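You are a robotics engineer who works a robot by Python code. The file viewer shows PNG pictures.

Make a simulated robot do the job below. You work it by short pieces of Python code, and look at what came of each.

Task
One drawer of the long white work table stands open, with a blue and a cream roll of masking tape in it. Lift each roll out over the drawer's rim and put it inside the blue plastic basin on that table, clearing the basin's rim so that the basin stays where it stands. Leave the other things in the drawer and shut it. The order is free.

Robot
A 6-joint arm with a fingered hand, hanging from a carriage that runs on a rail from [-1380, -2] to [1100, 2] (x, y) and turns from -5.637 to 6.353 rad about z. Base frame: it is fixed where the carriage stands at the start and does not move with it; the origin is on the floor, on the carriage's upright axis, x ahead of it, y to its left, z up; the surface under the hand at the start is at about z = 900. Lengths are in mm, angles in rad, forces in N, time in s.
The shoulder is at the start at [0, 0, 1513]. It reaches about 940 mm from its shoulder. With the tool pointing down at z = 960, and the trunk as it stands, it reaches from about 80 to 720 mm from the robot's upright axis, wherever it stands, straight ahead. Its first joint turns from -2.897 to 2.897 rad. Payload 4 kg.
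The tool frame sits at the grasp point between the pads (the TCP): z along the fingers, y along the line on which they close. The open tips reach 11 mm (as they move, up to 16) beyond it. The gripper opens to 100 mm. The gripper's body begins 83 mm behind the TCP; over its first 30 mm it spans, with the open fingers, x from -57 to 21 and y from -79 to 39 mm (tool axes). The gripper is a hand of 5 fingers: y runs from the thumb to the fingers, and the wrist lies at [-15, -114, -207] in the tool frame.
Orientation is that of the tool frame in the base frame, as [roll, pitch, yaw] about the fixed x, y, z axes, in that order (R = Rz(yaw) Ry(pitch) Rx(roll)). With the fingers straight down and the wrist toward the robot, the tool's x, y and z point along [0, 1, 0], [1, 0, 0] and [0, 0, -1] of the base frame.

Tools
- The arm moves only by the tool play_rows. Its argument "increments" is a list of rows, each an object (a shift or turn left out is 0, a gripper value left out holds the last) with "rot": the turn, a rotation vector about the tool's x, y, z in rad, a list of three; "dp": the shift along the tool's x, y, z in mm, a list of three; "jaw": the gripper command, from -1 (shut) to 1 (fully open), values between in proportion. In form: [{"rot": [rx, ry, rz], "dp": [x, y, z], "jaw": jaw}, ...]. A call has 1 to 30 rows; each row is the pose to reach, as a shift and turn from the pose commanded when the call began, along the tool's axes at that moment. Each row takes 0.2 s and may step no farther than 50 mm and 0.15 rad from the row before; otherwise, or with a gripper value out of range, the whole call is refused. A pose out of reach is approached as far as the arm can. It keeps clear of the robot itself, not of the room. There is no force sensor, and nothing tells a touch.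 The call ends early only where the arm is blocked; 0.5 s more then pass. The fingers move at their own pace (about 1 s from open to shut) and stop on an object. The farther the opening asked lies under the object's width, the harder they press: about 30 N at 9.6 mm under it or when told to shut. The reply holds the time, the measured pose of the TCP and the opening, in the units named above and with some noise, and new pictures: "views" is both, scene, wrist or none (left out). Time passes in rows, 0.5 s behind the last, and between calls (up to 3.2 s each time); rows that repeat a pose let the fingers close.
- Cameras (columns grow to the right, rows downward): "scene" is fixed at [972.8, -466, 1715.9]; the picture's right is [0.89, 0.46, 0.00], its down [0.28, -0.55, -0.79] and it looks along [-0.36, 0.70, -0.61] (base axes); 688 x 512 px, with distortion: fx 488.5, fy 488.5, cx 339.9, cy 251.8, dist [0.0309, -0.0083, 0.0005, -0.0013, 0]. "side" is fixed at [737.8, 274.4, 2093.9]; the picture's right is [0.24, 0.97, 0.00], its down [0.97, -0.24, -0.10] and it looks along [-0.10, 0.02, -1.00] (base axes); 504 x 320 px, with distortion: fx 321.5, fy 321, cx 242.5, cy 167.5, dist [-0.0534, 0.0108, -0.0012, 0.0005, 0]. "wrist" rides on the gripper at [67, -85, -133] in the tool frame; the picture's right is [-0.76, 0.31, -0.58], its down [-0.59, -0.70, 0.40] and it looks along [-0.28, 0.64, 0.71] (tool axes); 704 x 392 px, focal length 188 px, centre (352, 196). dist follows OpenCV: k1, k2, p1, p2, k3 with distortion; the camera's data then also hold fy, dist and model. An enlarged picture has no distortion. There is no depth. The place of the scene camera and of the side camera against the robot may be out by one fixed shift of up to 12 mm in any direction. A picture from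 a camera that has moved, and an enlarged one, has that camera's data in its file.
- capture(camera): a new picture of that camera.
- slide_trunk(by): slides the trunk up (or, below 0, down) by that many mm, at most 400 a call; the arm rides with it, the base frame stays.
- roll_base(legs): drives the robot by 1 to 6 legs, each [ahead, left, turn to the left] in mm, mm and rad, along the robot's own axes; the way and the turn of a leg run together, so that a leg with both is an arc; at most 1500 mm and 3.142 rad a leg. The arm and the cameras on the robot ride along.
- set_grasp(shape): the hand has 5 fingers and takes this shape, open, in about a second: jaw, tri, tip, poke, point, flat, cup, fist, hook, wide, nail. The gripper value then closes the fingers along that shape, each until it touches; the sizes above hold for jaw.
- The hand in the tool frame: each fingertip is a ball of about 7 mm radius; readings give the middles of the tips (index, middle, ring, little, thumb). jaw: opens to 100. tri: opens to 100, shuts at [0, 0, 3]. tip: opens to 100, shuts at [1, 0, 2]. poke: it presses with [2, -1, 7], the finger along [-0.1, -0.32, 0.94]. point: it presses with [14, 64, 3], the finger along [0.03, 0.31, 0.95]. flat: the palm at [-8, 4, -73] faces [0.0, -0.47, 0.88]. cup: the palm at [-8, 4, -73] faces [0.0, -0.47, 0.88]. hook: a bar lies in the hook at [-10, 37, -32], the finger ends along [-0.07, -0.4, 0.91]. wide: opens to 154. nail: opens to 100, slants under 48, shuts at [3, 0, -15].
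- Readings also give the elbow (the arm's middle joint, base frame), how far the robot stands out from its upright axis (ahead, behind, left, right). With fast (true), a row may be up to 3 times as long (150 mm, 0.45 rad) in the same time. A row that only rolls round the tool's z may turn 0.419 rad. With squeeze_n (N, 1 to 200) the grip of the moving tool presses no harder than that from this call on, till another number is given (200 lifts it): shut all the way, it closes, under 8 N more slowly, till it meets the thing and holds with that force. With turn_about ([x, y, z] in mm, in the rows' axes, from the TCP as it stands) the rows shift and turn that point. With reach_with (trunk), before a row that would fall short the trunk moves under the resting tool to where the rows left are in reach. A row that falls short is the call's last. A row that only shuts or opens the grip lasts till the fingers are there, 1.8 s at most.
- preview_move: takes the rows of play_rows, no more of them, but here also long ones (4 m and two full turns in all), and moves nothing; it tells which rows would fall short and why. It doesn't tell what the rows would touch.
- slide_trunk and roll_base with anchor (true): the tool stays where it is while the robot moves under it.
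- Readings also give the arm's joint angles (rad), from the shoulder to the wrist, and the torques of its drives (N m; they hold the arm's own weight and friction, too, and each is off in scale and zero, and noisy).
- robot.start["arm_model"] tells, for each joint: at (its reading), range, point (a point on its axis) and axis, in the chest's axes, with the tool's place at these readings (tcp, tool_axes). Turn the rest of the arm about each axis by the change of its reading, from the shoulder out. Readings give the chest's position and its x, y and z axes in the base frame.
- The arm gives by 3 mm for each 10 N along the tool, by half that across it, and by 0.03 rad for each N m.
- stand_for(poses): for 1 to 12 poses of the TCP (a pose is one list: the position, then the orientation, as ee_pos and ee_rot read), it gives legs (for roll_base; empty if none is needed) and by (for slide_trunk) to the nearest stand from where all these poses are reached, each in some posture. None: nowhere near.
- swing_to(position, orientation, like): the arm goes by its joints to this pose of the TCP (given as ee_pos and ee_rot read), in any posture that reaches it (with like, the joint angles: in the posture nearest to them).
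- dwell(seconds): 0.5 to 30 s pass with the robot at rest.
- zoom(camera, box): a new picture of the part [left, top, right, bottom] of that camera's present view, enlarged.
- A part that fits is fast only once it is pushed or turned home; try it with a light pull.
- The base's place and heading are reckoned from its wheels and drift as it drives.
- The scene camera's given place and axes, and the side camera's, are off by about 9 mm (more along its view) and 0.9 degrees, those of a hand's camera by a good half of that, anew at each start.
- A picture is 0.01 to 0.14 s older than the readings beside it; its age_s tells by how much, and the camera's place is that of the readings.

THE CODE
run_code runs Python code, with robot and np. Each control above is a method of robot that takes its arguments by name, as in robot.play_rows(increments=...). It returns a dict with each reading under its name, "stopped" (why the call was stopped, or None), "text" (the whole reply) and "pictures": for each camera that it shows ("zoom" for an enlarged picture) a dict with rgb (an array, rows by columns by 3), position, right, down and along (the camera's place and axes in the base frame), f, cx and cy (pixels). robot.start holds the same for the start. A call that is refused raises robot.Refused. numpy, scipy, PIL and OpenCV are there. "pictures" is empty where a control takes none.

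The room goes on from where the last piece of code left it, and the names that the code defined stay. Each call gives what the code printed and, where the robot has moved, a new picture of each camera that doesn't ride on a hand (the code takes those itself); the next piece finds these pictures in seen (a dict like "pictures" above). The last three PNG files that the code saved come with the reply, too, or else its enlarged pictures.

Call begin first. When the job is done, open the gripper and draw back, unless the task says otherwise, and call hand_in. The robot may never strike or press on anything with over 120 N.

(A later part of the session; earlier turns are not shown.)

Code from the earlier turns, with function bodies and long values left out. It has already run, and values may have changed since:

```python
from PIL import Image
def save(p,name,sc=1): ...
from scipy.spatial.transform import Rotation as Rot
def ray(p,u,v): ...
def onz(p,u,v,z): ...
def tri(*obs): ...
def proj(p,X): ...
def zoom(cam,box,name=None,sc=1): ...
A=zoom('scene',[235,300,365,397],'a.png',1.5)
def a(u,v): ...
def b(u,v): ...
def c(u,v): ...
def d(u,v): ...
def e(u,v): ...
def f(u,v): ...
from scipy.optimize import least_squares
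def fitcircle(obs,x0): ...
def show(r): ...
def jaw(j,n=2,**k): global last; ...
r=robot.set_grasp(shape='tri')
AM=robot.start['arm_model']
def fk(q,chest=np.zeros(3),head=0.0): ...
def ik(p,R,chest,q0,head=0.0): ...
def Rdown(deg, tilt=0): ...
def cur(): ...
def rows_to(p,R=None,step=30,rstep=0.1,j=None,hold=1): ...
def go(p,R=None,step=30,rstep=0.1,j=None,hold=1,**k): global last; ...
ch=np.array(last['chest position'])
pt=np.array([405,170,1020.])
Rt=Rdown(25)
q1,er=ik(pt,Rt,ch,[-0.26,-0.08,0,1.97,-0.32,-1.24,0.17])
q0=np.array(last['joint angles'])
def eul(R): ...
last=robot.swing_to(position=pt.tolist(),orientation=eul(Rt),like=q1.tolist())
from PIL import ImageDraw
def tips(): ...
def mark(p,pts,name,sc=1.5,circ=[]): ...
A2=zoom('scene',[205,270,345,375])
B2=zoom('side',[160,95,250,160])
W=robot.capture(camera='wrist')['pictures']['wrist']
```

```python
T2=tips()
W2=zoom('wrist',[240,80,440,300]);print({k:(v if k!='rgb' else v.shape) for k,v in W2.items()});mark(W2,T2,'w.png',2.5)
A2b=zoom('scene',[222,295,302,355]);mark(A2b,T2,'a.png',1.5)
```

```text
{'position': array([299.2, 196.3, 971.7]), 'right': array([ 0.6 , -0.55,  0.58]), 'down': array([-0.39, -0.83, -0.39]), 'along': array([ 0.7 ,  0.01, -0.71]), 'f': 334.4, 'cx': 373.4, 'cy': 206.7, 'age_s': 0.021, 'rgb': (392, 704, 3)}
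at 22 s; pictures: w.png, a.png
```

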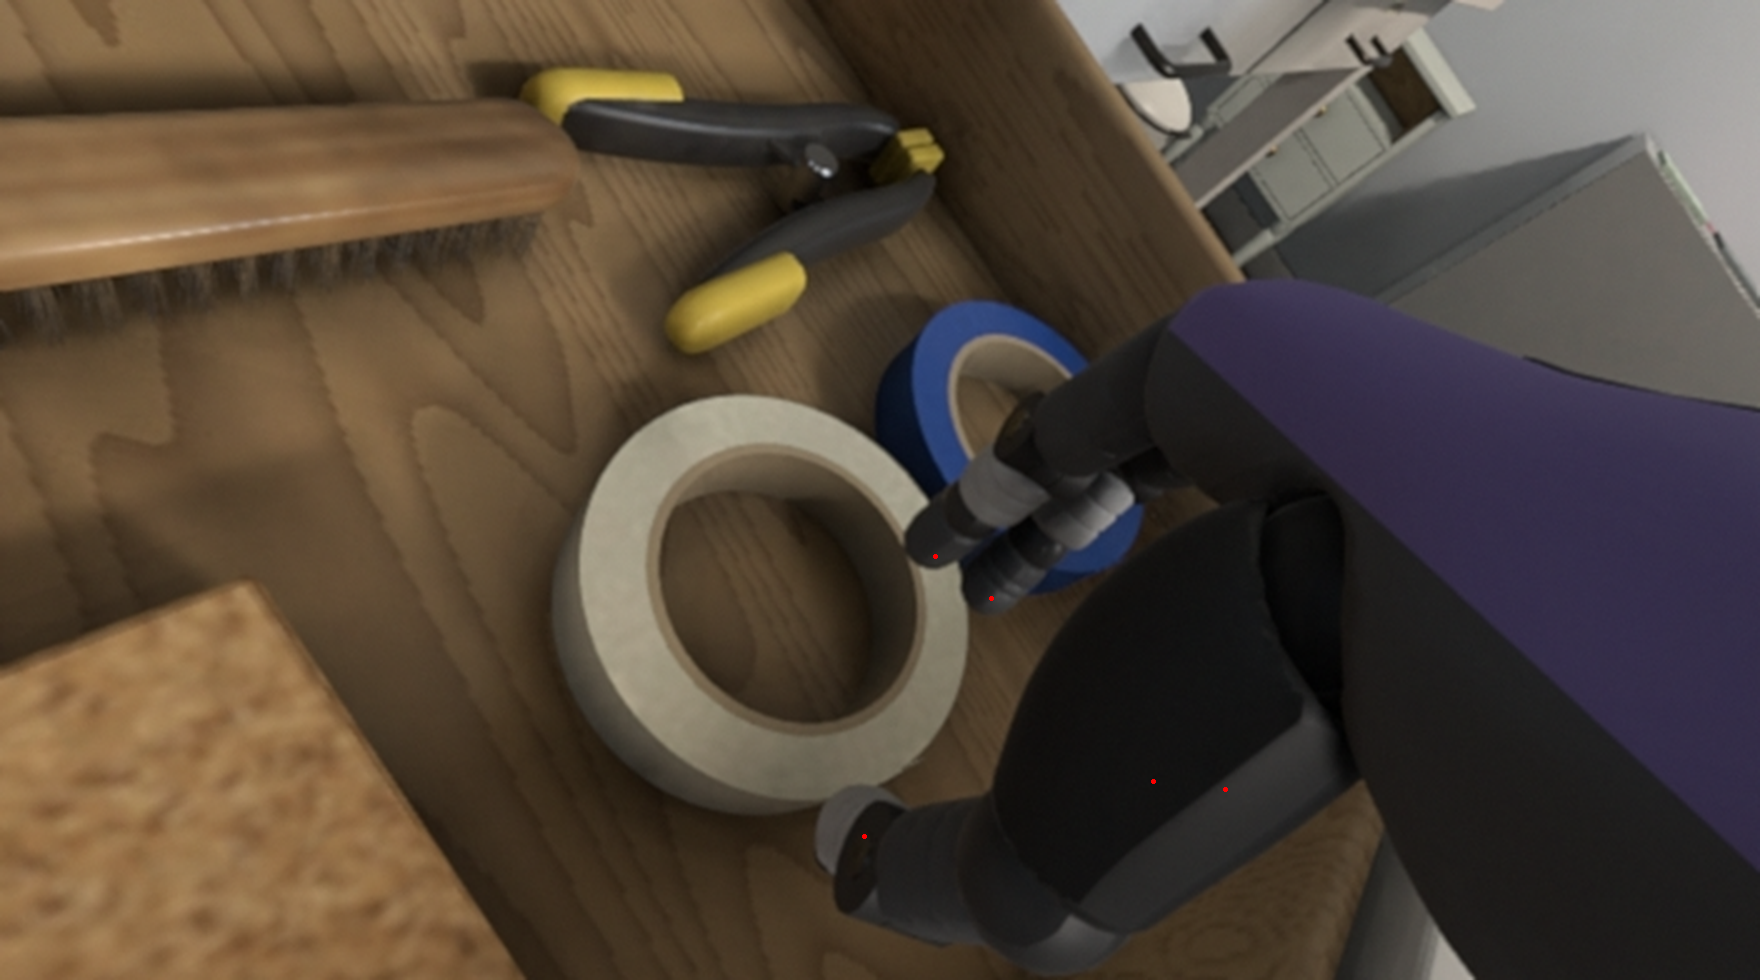

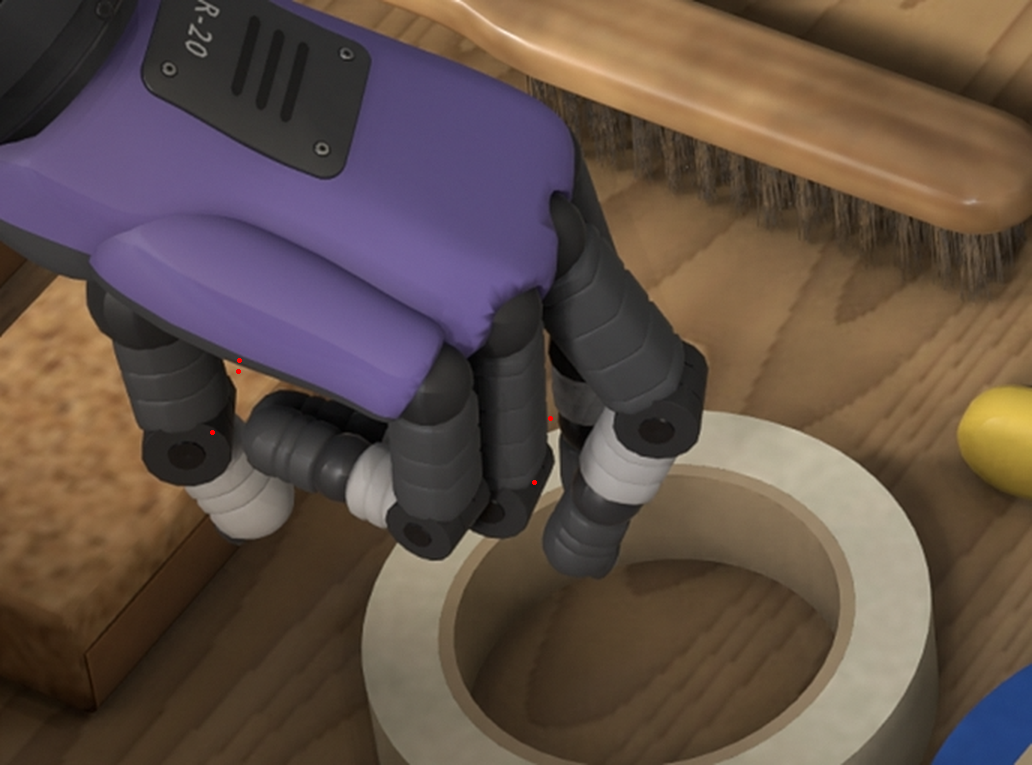

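```python
def shifted(p,s):
    q=dict(p);q['position']=np.array(p['position'])+s;return q
def offs(p,X,uv):
    o,dd=ray(p,*uv);v=X-o;return v-dd*(v@dd)
so=[offs(A2b,T2[i],(np.array(uv)/1.5-0.5)) for i,uv in ((1,(578,545)),(4,(254,503)),(3,(277,440)))];print(so)
wo=[offs(W2,T2[i],(np.array(uv)/2.5-0.5)) for i,uv in ((0,(932,541)),(1,(990,587)))];print(wo)
Ss=np.mean(so,0);Ws=np.mean(wo,0)
def w(u,v): return (shifted(W2,Ws),u/2.5-.5,v/2.5-.5)
def a_(u,v): return (shifted(A,Ss),u/1.5-.5,v/1.5-.5)
print('pin',tri(w(821,160),a_(779,198)))
wo_=[w(580,560),w(742,395),w(968,630),w(650,420),w(860,432),w(660,740),w(920,760),w(780,800)]
wi_=[w(661,560),w(765,452),w(918,600),w(810,722),w(700,672),w(870,507)]
print('wrist only',fitcircle(wo_,[440,200,790,55]))
print('cream out',fitcircle(wo_+[a_(121,362),a_(474,330),a_(320,214),a_(280,481)],[440,200,790,55]))
print('cream in',fitcircle(wi_+[a_(179,355),a_(416,335),a_(310,255),a_(285,435)],[440,200,790,38]))
print('blue out',fitcircle([w(913,370),w(975,301),w(1060,338),w(940,470),w(1141,515),w(1095,572),a_(460,490),a_(650,341),a_(630,628),a_(818,450)],[560,200,790,55]))
```

```text
[array([-11.1 ,   3.17,   8.81]), array([-11.2 ,   4.13,  10.23]), array([-9.98,  3.87,  9.38])]
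[array([-0.91, -3.39, -0.82]), array([-1.06, -2.44, -0.74])]
pin (array([537.3 , 328.87, 781.78]), [0.9, 0.9])
wrist only (array([298.22, 193.39, 970.92,   0.  ]), np.float64(1.3248532697660308e-06))
cream out (array([428.75, 202.14, 782.46,  56.83]), np.float64(2.0132022774357736))
cream in (array([428.53, 202.67, 781.66,  38.01]), np.float64(1.7275863698416387))
blue out (array([554.15, 203.6 , 782.55,  56.33]), np.float64(1.6223786335376502))
at 22 s; pictures: none, as the robot has not moved
```

```python
cream=np.array([428.6,202.4]);blue=np.array([554.0,203.6])
u25=np.array([np.cos(np.radians(25)),np.sin(np.radians(25))])
g=cream-46.1*u25
go((*g,835),Rdown(25),step=15)
go((*g,800),Rdown(25),step=12,hold=2)
def look(box,wbox=[240,80,440,300],circ=[]):
    global LA,LW
    LA=shifted(zoom('scene',box),Ss);mark(LA,tips(),'a.png',1.5,circ)
    LW=zoom('wrist',wbox);mark(LW,tips(),'w.png',2,circ)
look([205,295,315,377],circ=[(*cream,782,56),(*cream,782,37.5)]);print(tips())
```

```text
t 23.1 pos [389.5, 182.3, 837.5] rot [-3.141, -0.001, 2.007] gap 50.3 stopped None
   q [-0.379, -0.101, 0.0, 1.496, -0.049, -0.752, -0.012] elbow [0.4, 2.1, 1139.1] chest [0.5, -0.3, 1511.0] tau [0.06, 5.97, 0.83, 10.63, -0.14, 1.41, -0.18]
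t 24.4 pos [386.1, 181.3, 801.1] rot [-3.141, -0.001, 2.007] gap 50.3 stopped None
   q [-0.382, -0.075, 0.0, 1.351, -0.044, -0.634, -0.017] elbow [11.9, 7.0, 1139.6] chest [0.6, -0.3, 1511.0] tau [0.68, 6.29, -0.09, 9.82, 0.03, 1.28, 0.03]
[[410.9  201.47 796.49]
 [419.11 186.21 796.37]
 [380.39 152.66 842.39]
 [385.72 144.55 850.08]
 [356.37 167.67 798.12]]
at 24 s; pictures: scene, side, a.png, w.png
```

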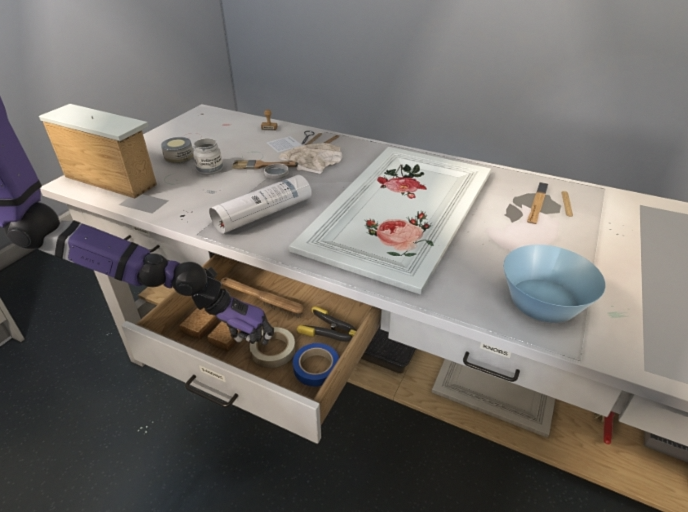

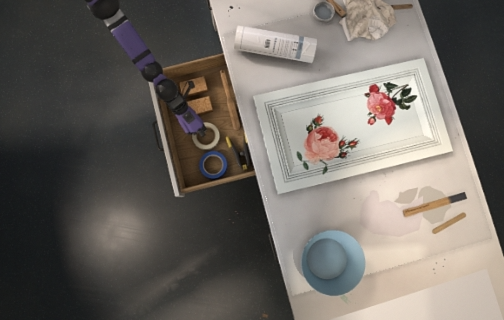

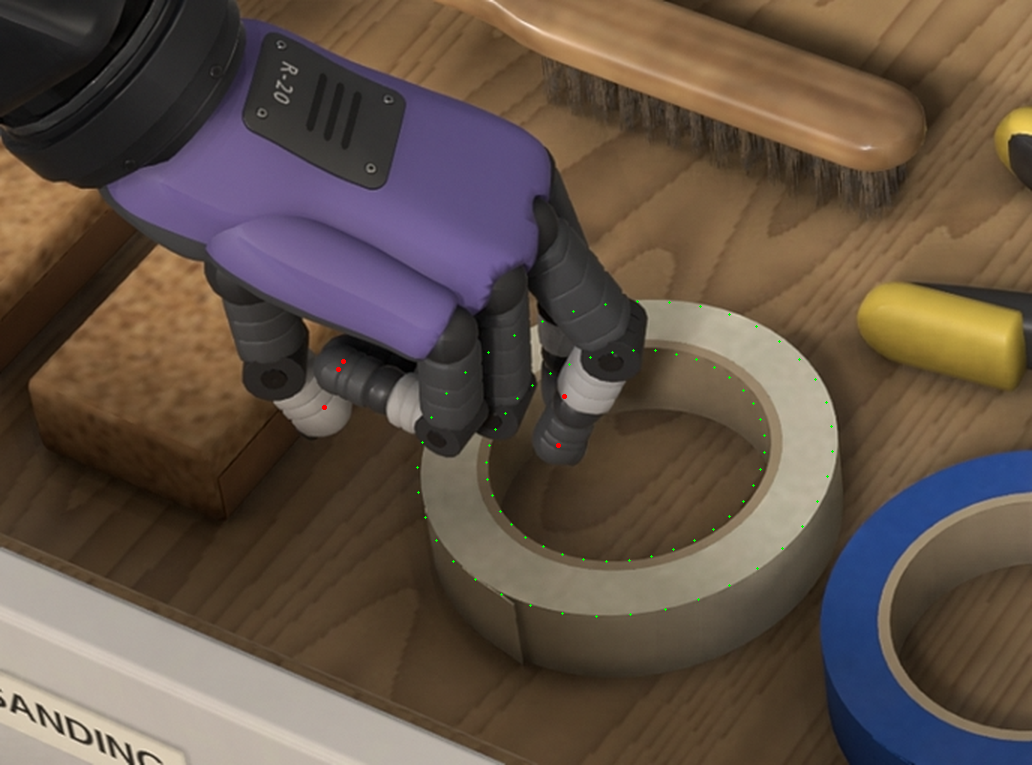

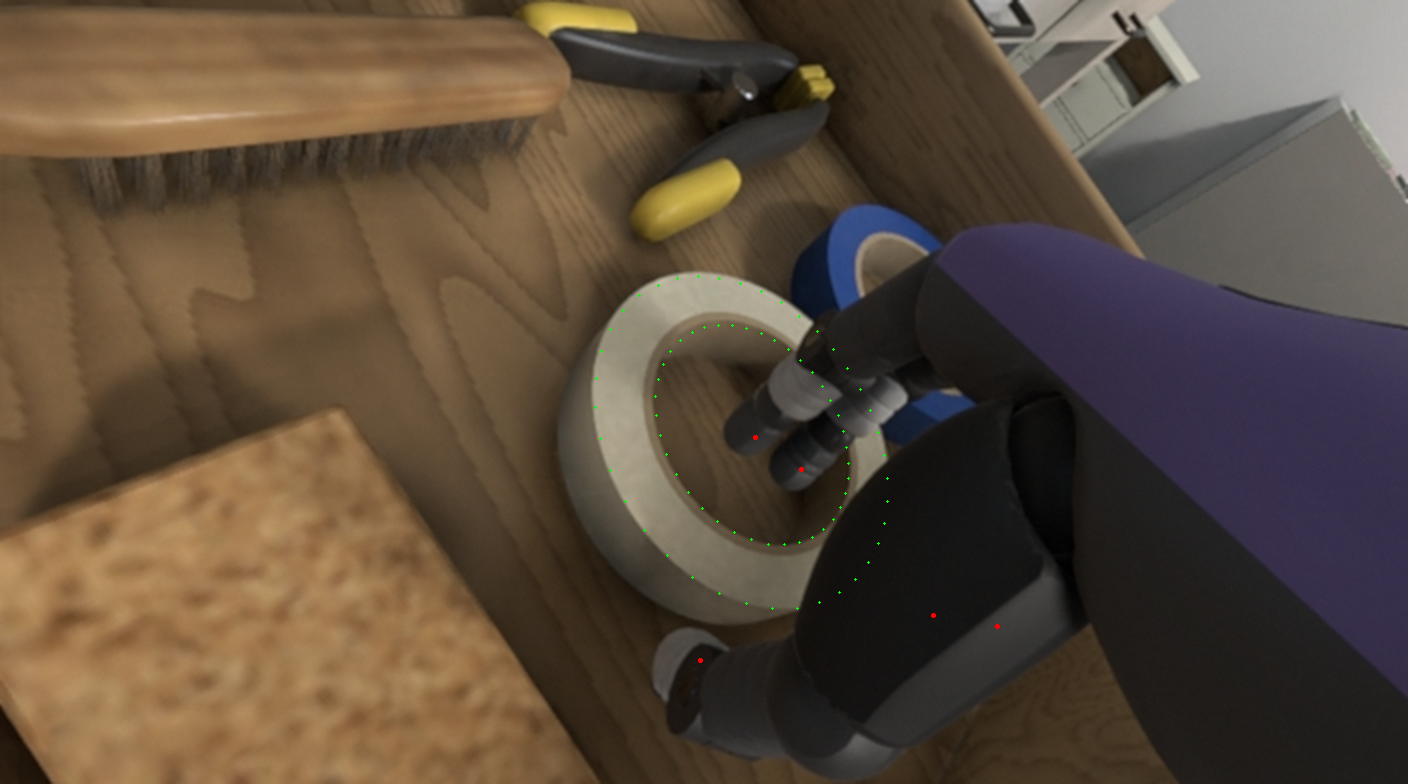

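```python
g=cream+np.array([1,0])-46.1*u25
go((*g,798),Rdown(25),j=-0.22,hold=3)
go((*g,772.5),Rdown(25),step=7,hold=2)
print(tips())
look([205,295,315,377],circ=[(*cream,782,56),(*cream,782,37.5)])
```

```text
t 25.5 pos [386.8, 182.5, 798.2] rot [-3.141, -0.001, 2.007] gap 37.9 stopped None
   q [-0.382, -0.066, 0.0, 1.332, -0.042, -0.623, -0.017] elbow [15.0, 5.7, 1139.9] chest [0.6, -0.3, 1511.0] tau [0.03, 5.45, 0.35, 9.64, -0.03, 1.44, -0.06]
t 26.8 pos [388.1, 184.4, 772.3] rot [-3.141, -0.001, 2.007] gap 37.6 stopped None
   q [-0.389, -0.026, 0.0, 1.203, -0.035, -0.534, -0.019] elbow [26.7, 9.8, 1141.6] chest [0.6, -0.3, 1511.0] tau [0.01, 6.4, -0.48, 11.23, -0.14, 1.38, -0.02]
[[407.92 202.47 768.19]
 [415.69 187.22 768.78]
 [382.39 155.76 813.59]
 [387.72 147.65 821.28]
 [362.5  172.58 769.72]]
at 27 s; pictures: scene, side, a.png, w.png
```

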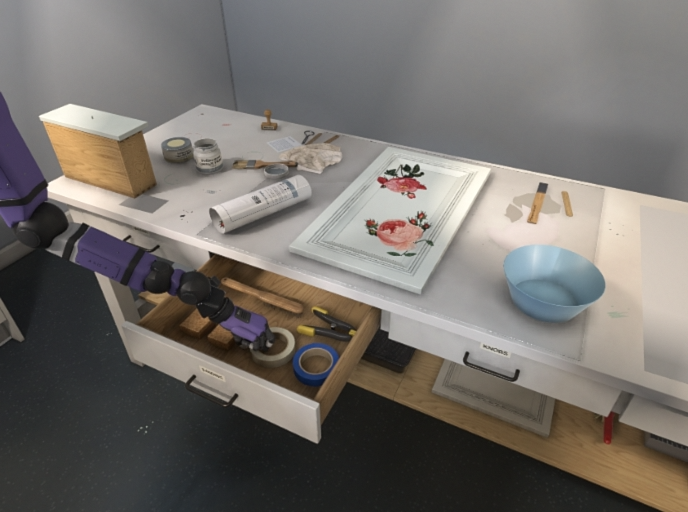

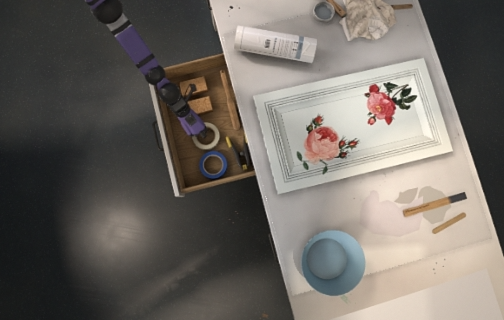

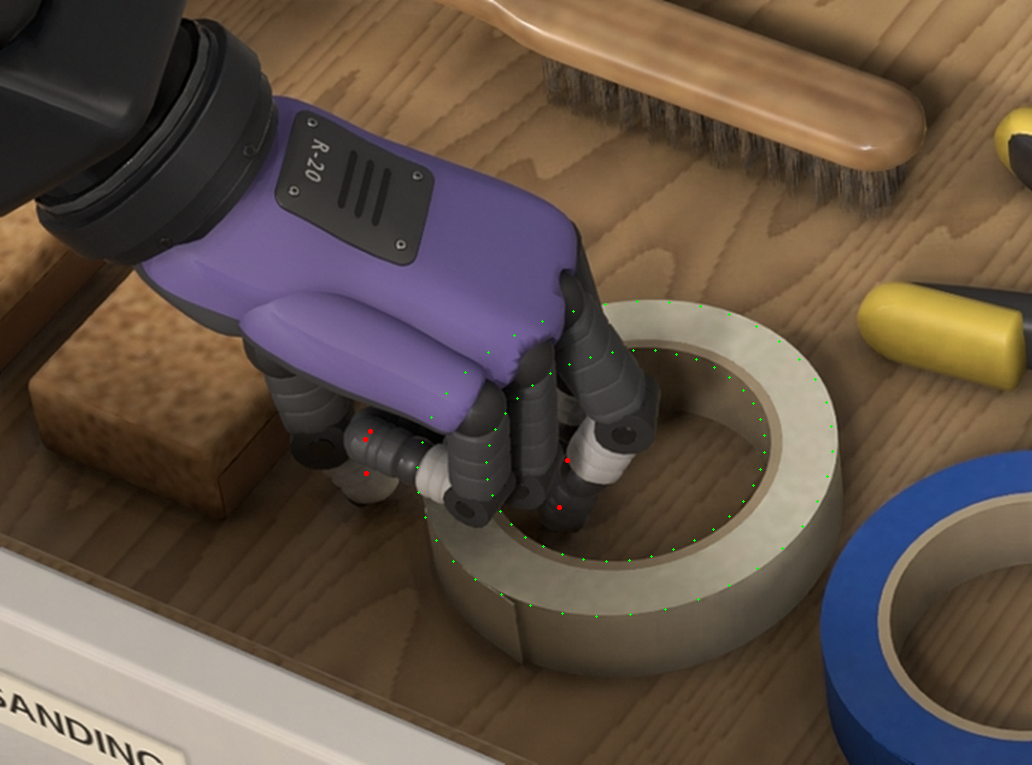

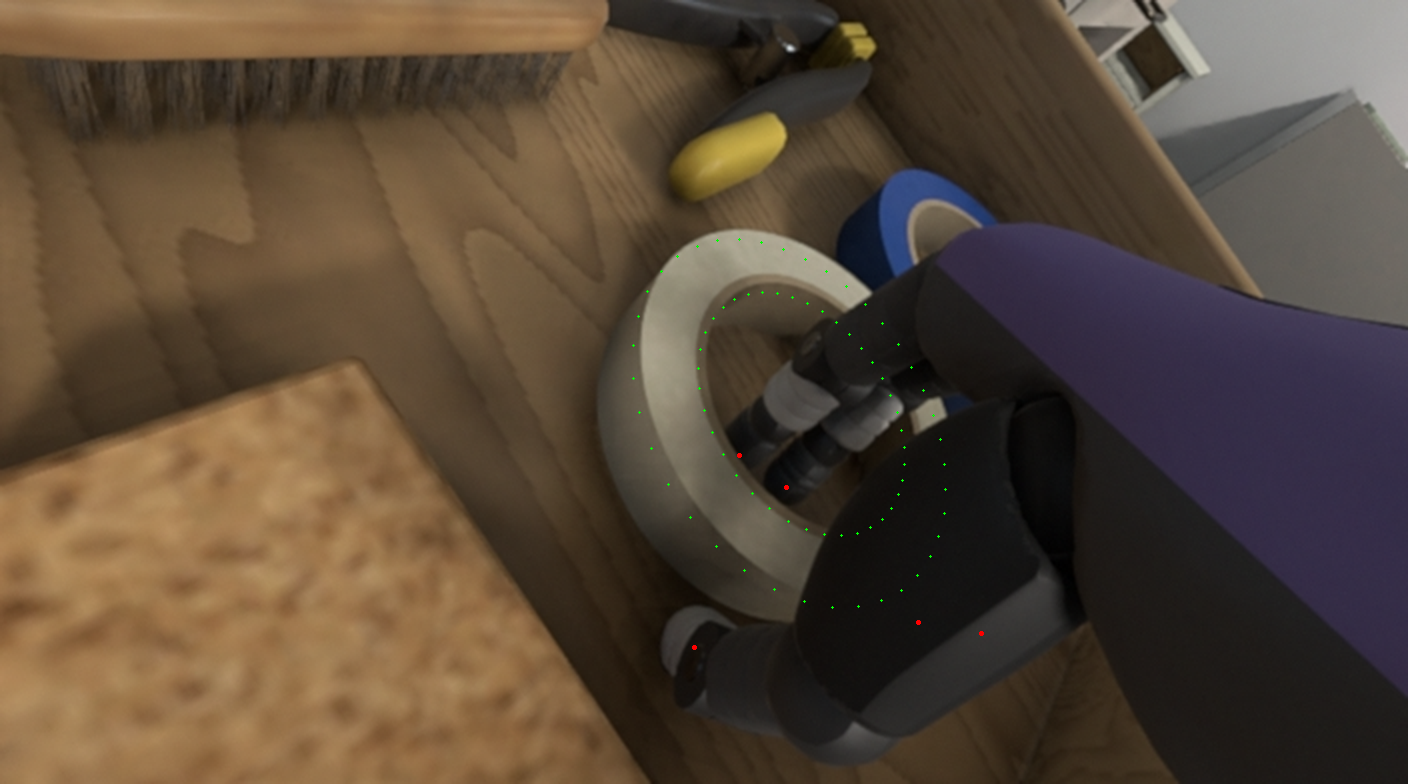

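```python
last=robot.play_rows(increments=[{'jaw':j} for j in (-0.4,-0.55,-0.7,-1,-1)],squeeze_n=25);show(last);print(last['fingertips'])
p,_=cur()
go((p[0],p[1],p[2]+28),Rdown(25),step=7,hold=2);print(last['fingertips'])
look([205,285,325,375],circ=[(*cream,810,56),(*cream,810,37.5)])
```

```text
t 29.0 pos [388.2, 184.4, 772.5] rot [-3.141, -0.001, 2.007] gap 17.0 stopped None
[[8.0, 16.0, 2.5], [-9.1, 14.9, 2.9], [-22.3, -19.8, -52.2], [-32.1, -16.6, -62.2], [1.3, -11.3, 0.5]]
t 30.5 pos [387.4, 184.1, 799.0] rot [-3.139, -0.001, 2.007] gap 16.9 stopped None
   q [-0.389, -0.065, 0.0, 1.333, -0.038, -0.628, -0.016] elbow [12.5, 5.2, 1139.1] chest [0.6, -0.3, 1511.0] tau [1.17, 6.5, 0.15, 10.79, -0.13, 1.56, 0.02]
[[9.6, 15.3, 2.4], [-7.7, 15.0, 3.3], [-23.2, -18.8, -55.6], [-32.2, -16.9, -63.2], [-0.6, -10.9, 1.1]]
at 31 s; pictures: scene, side, a.png, w.png
```

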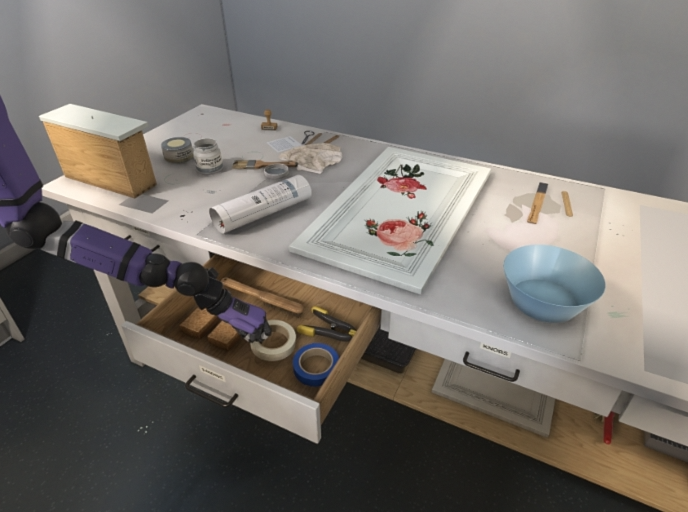

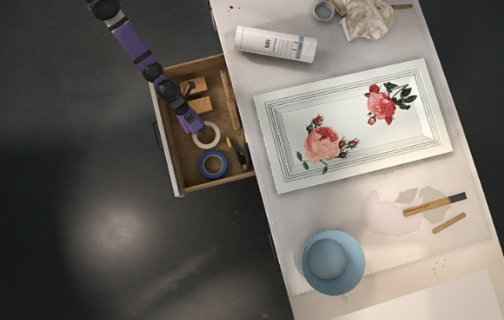

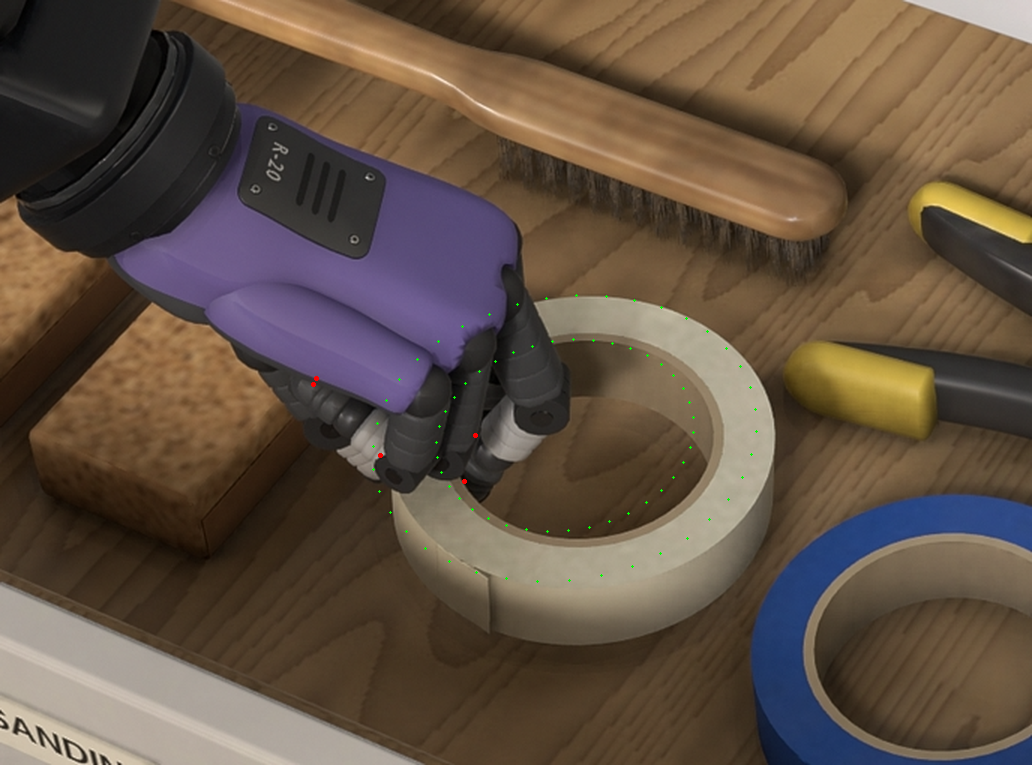

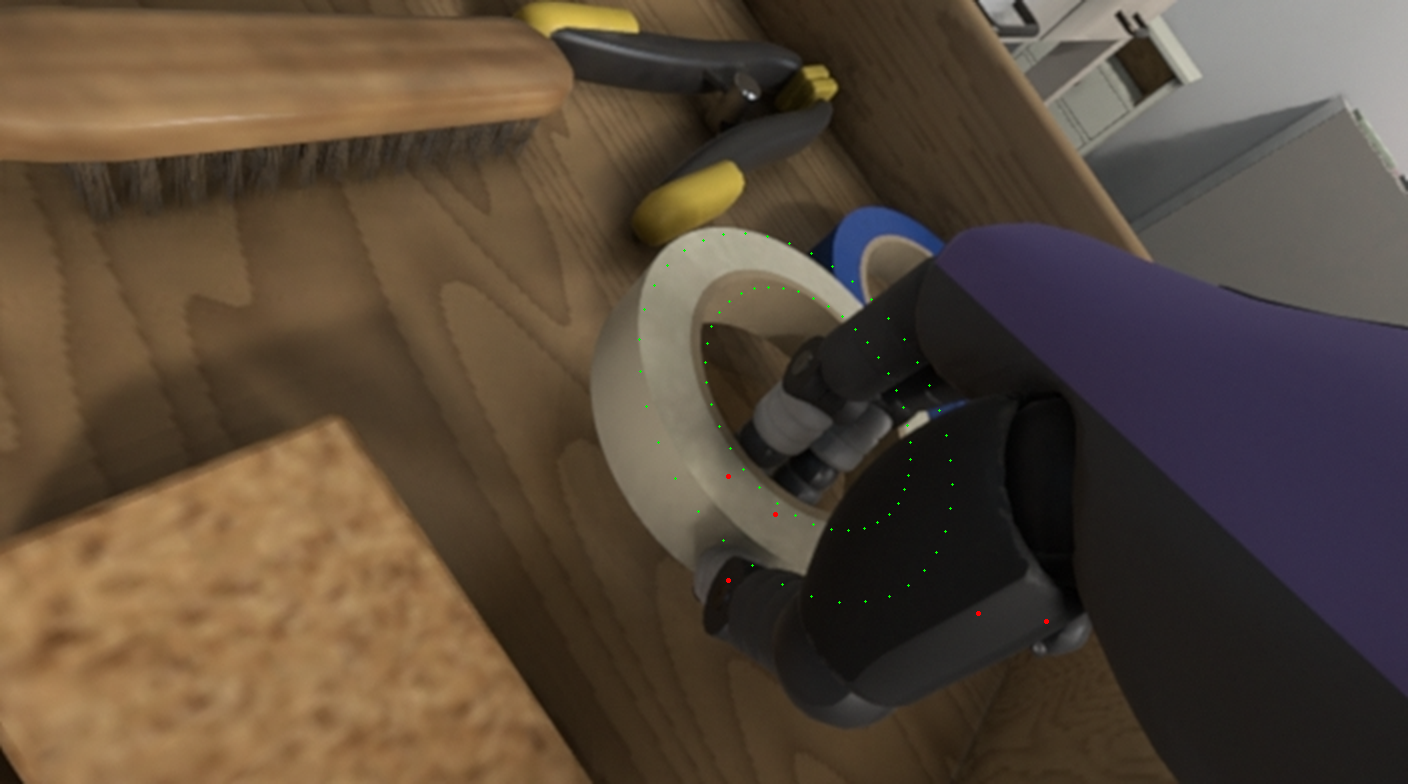

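```python
p,_=cur()
go((p[0],p[1],1000),Rdown(25),step=20,hold=1)
last=robot.slide_trunk(by=60);show(last);print(last['fingertips'],last['chest position'])
p,R=cur()
look([205,215,345,320],circ=[(*(p[:2]+48*u25),p[2]+10,56)])
```

```text
t 33.1 pos [387.2, 183.5, 1002.7] rot [3.137, -0.001, 2.008] gap 17.0 stopped None
   q [-0.358, -0.124, 0.0, 2.019, -0.152, -1.243, 0.082] elbow [-8.4, -0.5, 1138.7] chest [0.6, -0.3, 1511.0] tau [0.8, 6.19, 0.46, 10.67, -0.07, 1.43, -0.01]
t 34.4 pos [385.2, 182.9, 1059.8] rot [3.139, -0.001, 2.008] gap 16.6 stopped None
[[9.6, 14.8, 3.1], [-10.1, 15.1, 1.6], [-23.2, -18.8, -55.6], [-32.2, -16.9, -63.2], [0.2, -10.8, 1.2]] [0.5, 0.1, 1572.4]
at 34 s; pictures: scene, side, a.png, w.png
```

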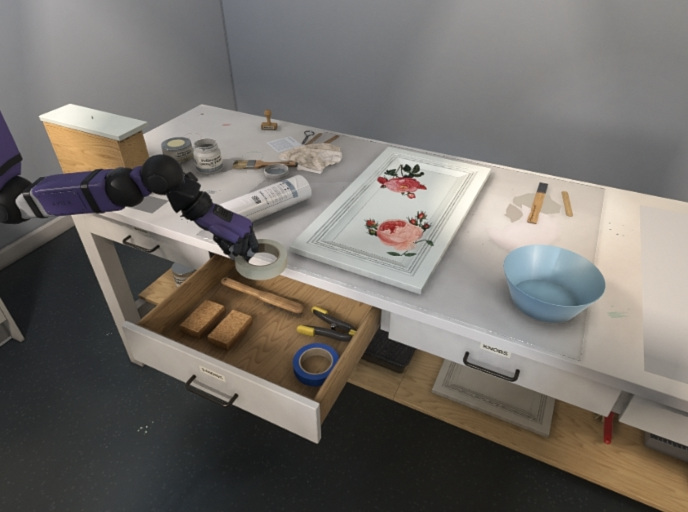

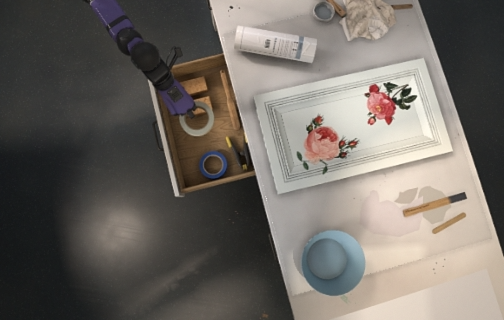

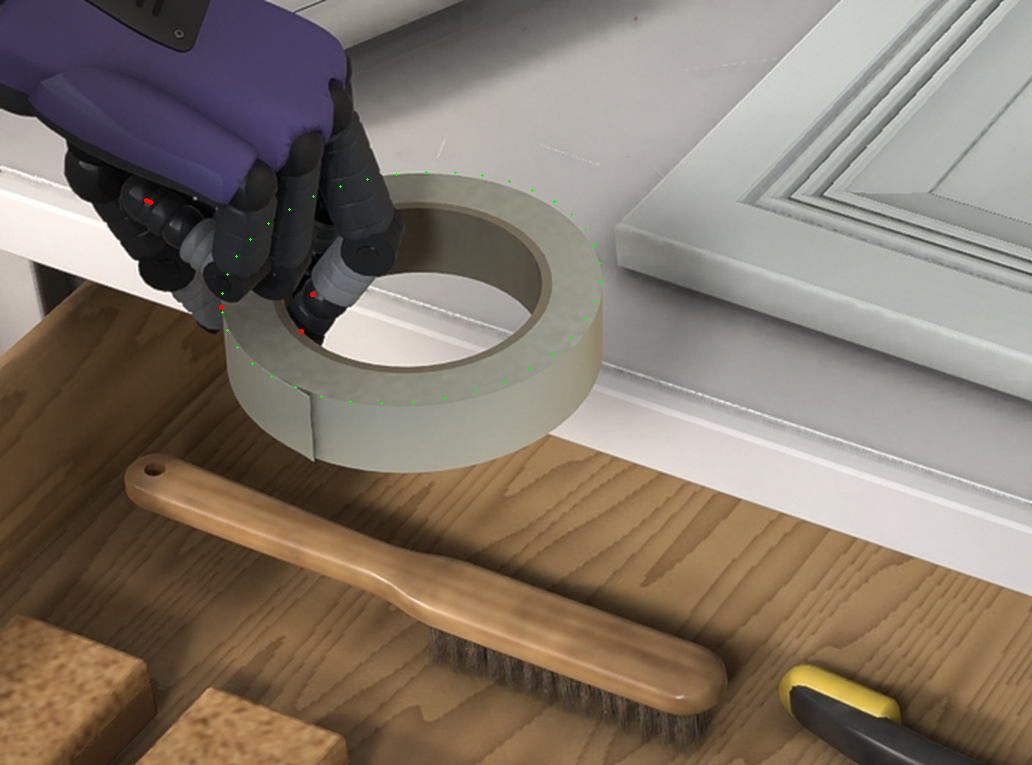

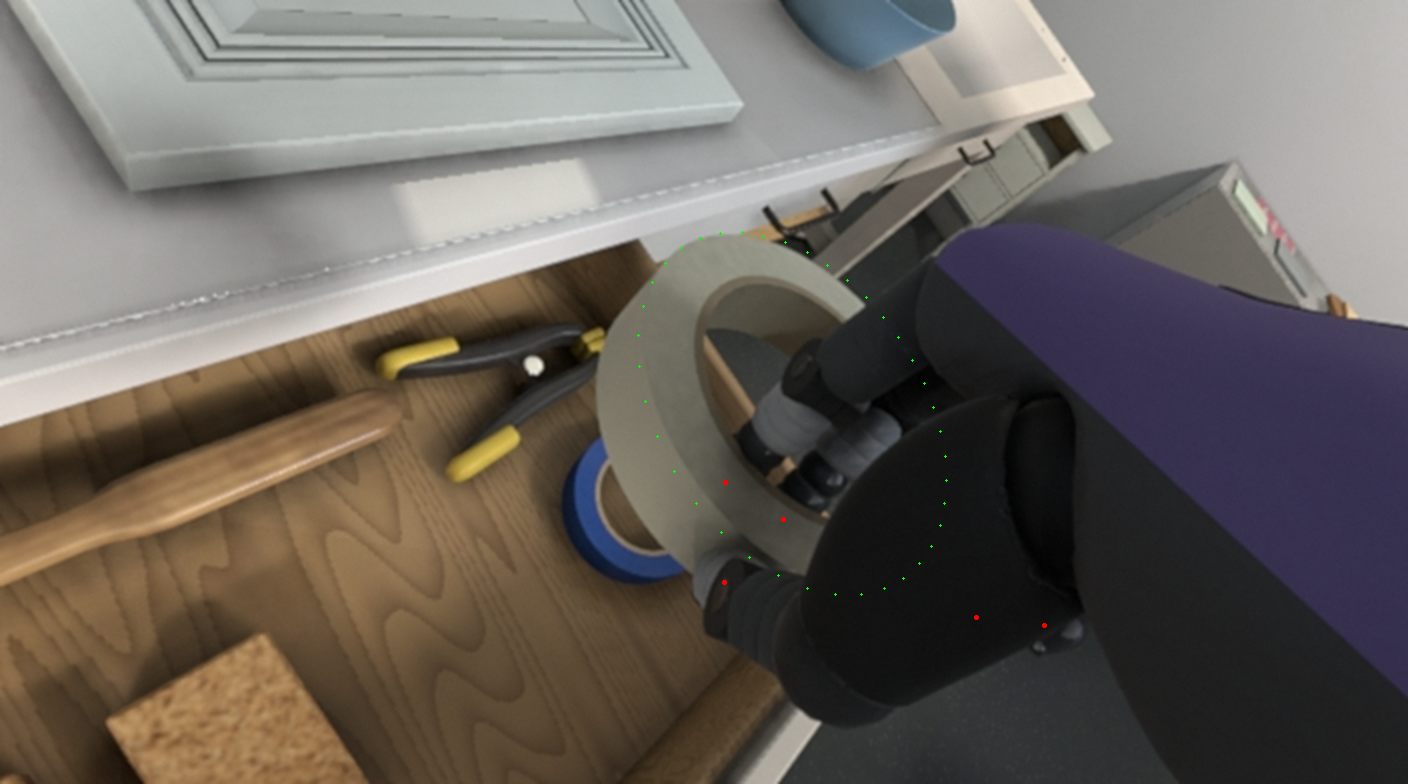

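```python
last=robot.roll_base(legs=[[600,0,0]]);show(last);print(last['robot x, y, heading'],last['chest position'],last['fingertips'])
basin=np.array([1002,532.])
def U(dg): return np.array([np.cos(np.radians(dg)),np.sin(np.radians(dg))])
ch=np.array(last['chest position'])
g=basin-48*U(52)
p,_=cur();q=last['joint angles']
for t in np.linspace(0,1,5):
    q,er=ik(p+(np.r_[g,1060]-p)*t,Rdown(25+27*t),ch,q);print(q,round(er,1))
print(ik(np.r_[g,915],Rdown(52),ch,q))
print(robot.preview_move(increments=rows_to((*g,1060),Rdown(52),step=20))['text'])
```

```text
t 37.8 pos [971.7, 180.5, 1061.0] rot [3.139, -0.001, 1.997] gap 16.7 stopped None
[587.1, -2.5, -0.007] [583.8, 1.5, 1572.5] [[9.3, 13.4, 3.1], [-8.4, 14.7, 2.7], [-23.2, -18.8, -55.6], [-32.2, -16.9, -63.2], [0.2, -10.8, 1.2]]
[-0.34 -0.12  0.    2.02 -0.19 -1.25  0.1 ] 0.0
[-0.55 -0.03  0.    1.92 -0.   -1.24  0.  ] 0.0
[-0.7   0.1   0.    1.77  0.04 -1.22 -0.02] 0.0
[-0.79  0.25  0.    1.58  0.   -1.18 -0.  ] 0.0
[-0.86  0.42  0.    1.33 -0.06 -1.1   0.02] 0.0
(array([-0.87,  0.53,  0.  ,  0.69, -0.03, -0.57, -0.02]), np.float64(9.554820382671169e-11))
every row is in reach
fingertips at the last pose, as now bent (base frame): [[974.0, 511.0, 1058.0], [988.0, 501.0, 1058.0], [979.0, 465.0, 1116.0], [987.0, 461.0, 1124.0], [965.0, 486.0, 1060.0]]
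at 38 s; pictures: scene, side
```

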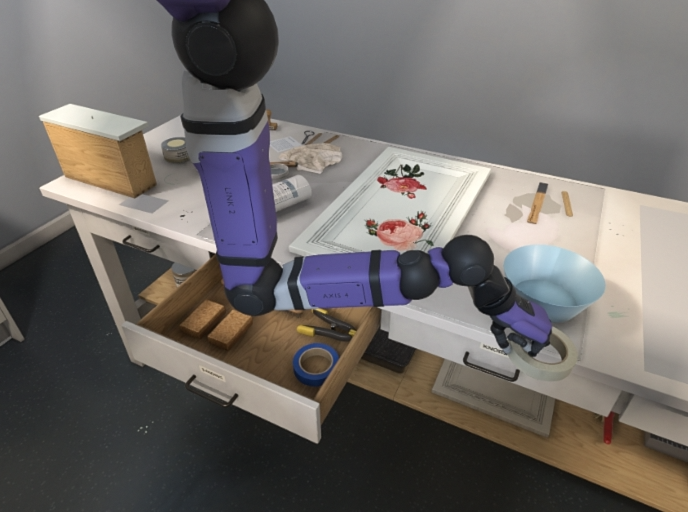

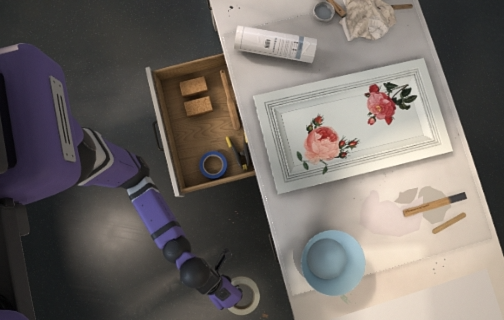

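```python
go((*g,1060),Rdown(52),step=20,hold=2);print(last['fingertips'])
p,R=cur()
LA=shifted(zoom('scene',[470,170,640,330]),Ss);mark(LA,tips(),'a.png',1.6,[(*(p[:2]+48*U(52)),p[2]+10,56),(*basin,985,109.4)])
LB=zoom('side',[270,205,400,310]);mark(LB,tips(),'b.png',2.2)
LW=zoom('wrist',[150,40,520,340]);mark(LW,tips(),'w.png',2,[(*basin,985,109.4),(*basin,902,72.5)])
```

```text
t 41.6 pos [971.5, 494.1, 1062.7] rot [-3.141, -0.001, 2.482] gap 16.7 stopped None
   q [-0.873, 0.415, 0.0, 1.337, -0.066, -1.105, 0.021] elbow [702.6, 140.6, 1249.5] chest [584.2, 1.5, 1572.5] tau [0.32, 13.07, 1.29, 12.97, -0.21, 1.55, 0.03]
[[10.0, 13.9, 3.5], [-8.4, 14.7, 2.7], [-23.2, -18.8, -55.6], [-32.2, -16.9, -63.2], [1.0, -11.3, 0.9]]
at 42 s; pictures: scene, side, a.png, b.png, w.png
```

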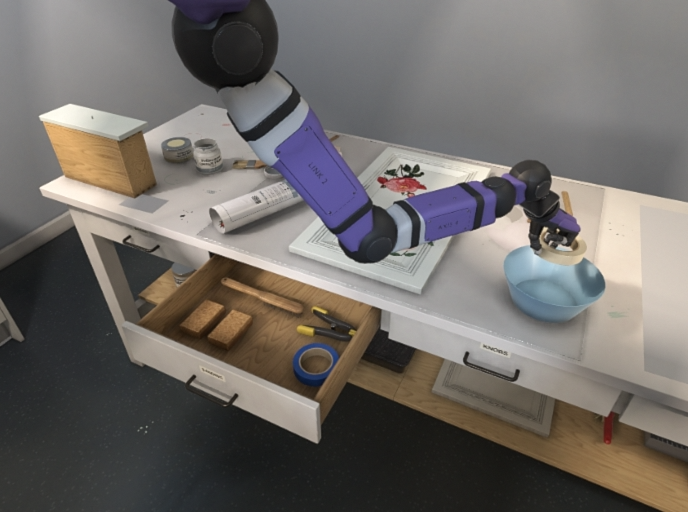

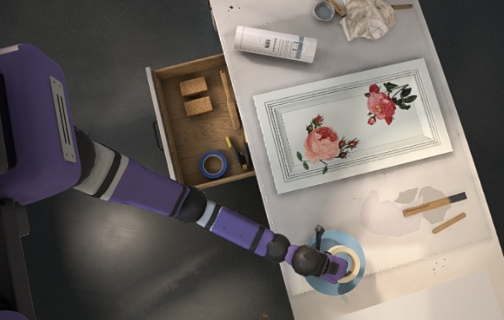

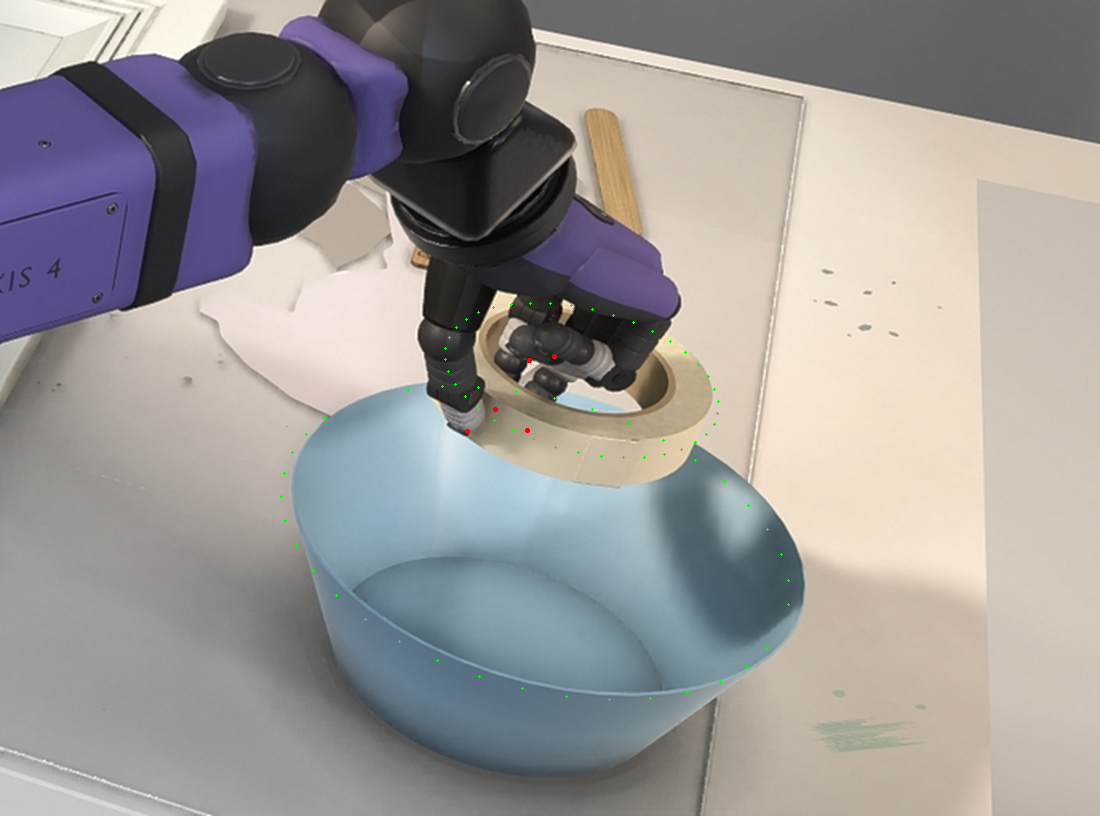

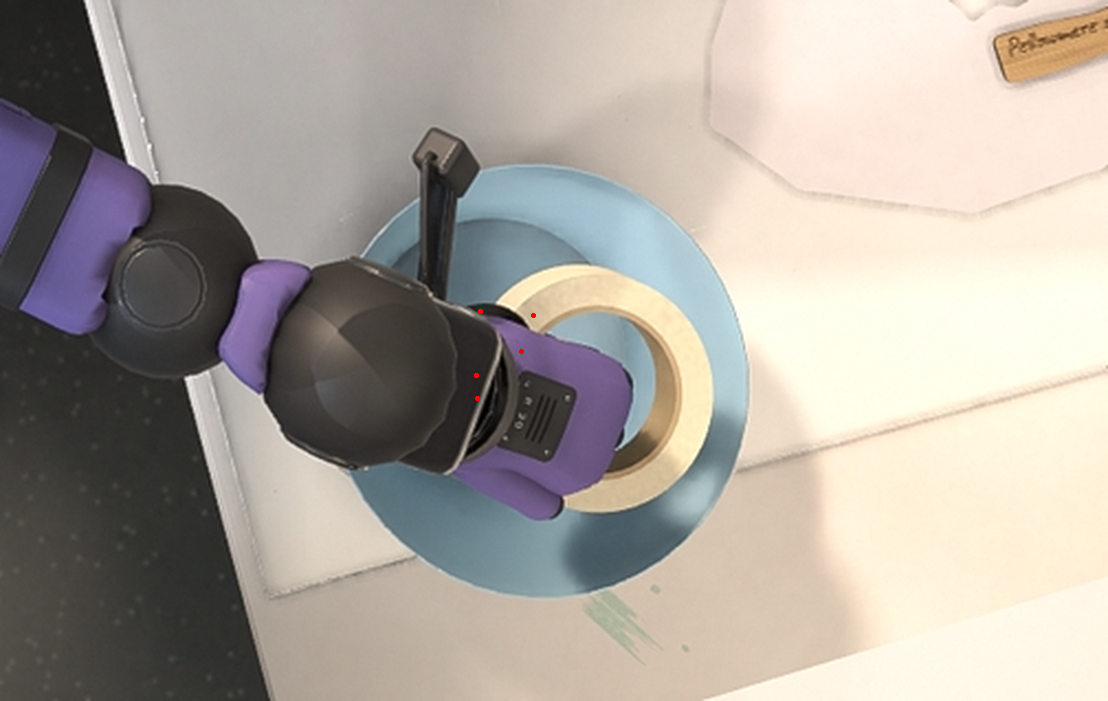

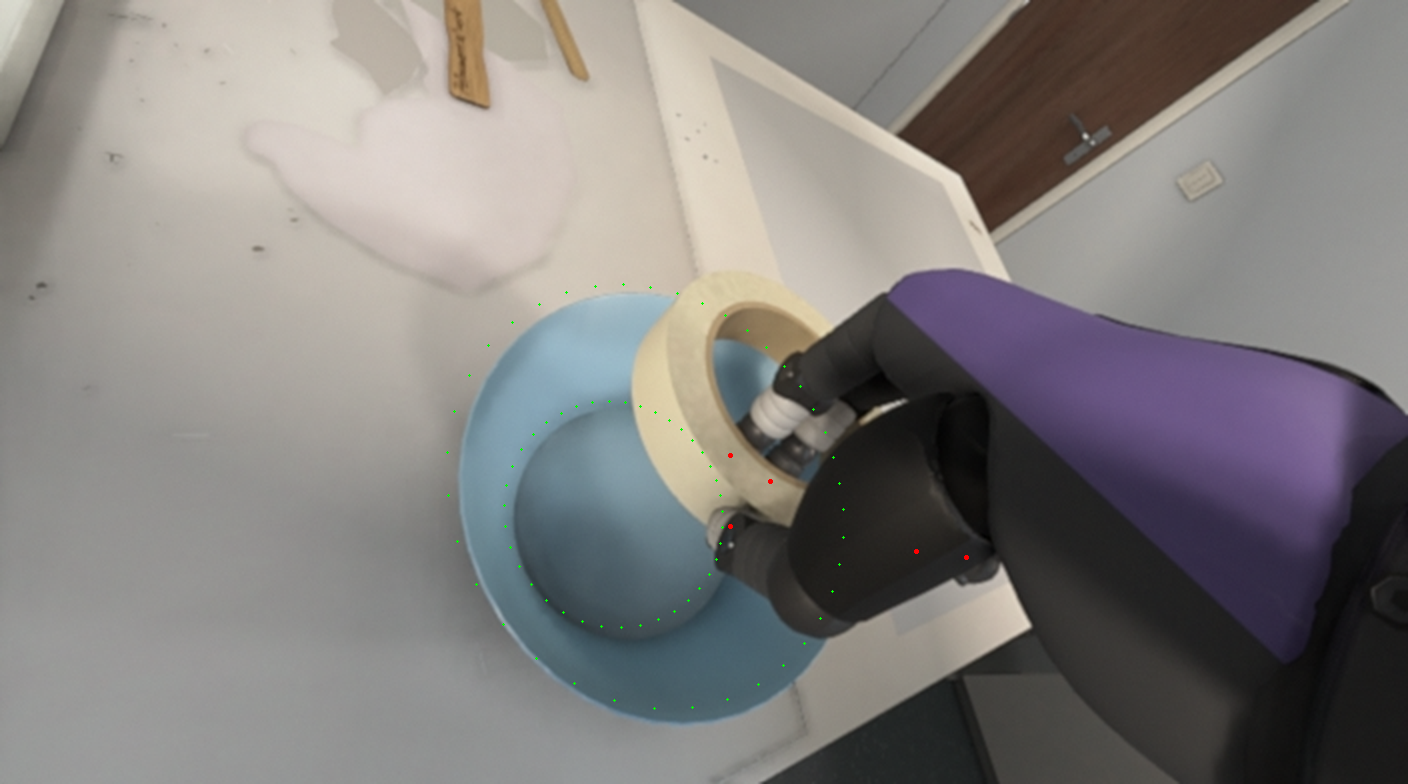

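```python
LA0=shifted(LA,-Ss)
def la(u,v): return (LA0,u/1.6-.5,v/1.6-.5)
def lb(u,v): return (LB,u/2.2-.5,v/2.2-.5)
def lw(u,v): return (shifted(LW,Rdown(52)@Rdown(25).T@Ws),u/2-.5,v/2-.5)
def fit3(obs_r,x0):
    def res(x):
        n=np.array([x[3],x[4],1]);n/=np.linalg.norm(n);out=[]
        for (p_,u,v),rr in obs_r:
            o,dd=ray(p_,u,v);X=o+dd*((x[:3]-o)@n)/(dd@n);out.append(np.linalg.norm(X-x[:3])-rr)
        return out
    r=least_squares(res,x0);return r.x,np.abs(r.fun).max()
ob=[(o,55.7) for o in [la(712,395),la(690,348),la(620,440),la(540,424),la(690,427),lb(713,398),lb(600,275),lb(680,315),lb(610,512),lb(680,480),lb(540,297)]]+[(o,37.3) for o in [la(669,383),la(610,411),la(540,396),la(485,345),lb(676,392),lb(605,314),lb(620,472),lb(655,335)]]
print('roll (fixed cams)',fit3(ob,[1015,520,1075,0,0]))
rimo=[la(293,485),la(804,585),la(680,694),la(480,668),la(400,386),la(740,478),la(360,600),lb(748,370),lb(535,164),lb(540,597),lb(690,238),lb(400,535),lb(400,215)]
print('rim (fixed cams)',fitcircle(rimo,[1019,521,986,109]))
ww=[lw(460,480),lw(630,293),lw(520,338),lw(500,618),lw(680,723),lw(590,697),lw(800,670)]
print('rim wrist',fit3([(o,109.4) for o in ww],[1002,532,985,0,0]))
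def fitR(obs,rr,x0):
    r=least_squares(lambda x:[np.linalg.norm(onz(*o,z=x[2])[:2]-x[:2])-rr for o in obs],x0);return r.x,np.abs(r.fun).max()
print(fitR(ww,109.4,[1002,532,985]))
print('bottom wrist',fitR([lw(514,520),lw(610,410),lw(635,639),lw(550,440),lw(550,603),lw(710,603)],72.5,[1002,532,902]))
print('roll wrist',fit3([(o,55.7) for o in [lw(667,345),lw(730,270),lw(800,297),lw(690,430),lw(740,495),lw(683,290)]]+[(o,37.3) for o in [lw(713,365),lw(755,307),lw(800,322),lw(750,448),lw(795,480)]],[1002,532,1075,0,0]))
print(cur()[0])
```

```text
roll (fixed cams) (array([1011.04,  529.14, 1069.89,    0.  ,    0.04]), np.float64(4.3788874853430215))
rim (fixed cams) (array([1018.35,  520.85,  985.97,  109.06]), np.float64(2.6240097244069744))
rim wrist (array([1006.89,  522.79,  985.15,   -0.01,   -0.02]), np.float64(0.6786406194000278))
(array([1006.55,  523.06,  985.35]), np.float64(0.6087694250560958))
bottom wrist (array([1006.94,  520.83,  906.79]), np.float64(1.2326356125487905))
roll wrist (array([ 997.28,  528.57, 1073.98,    0.06,    0.03]), np.float64(1.6338725741398363))
[ 971.5  494.1 1062.7]
at 42 s; pictures: none, as the robot has not moved
```

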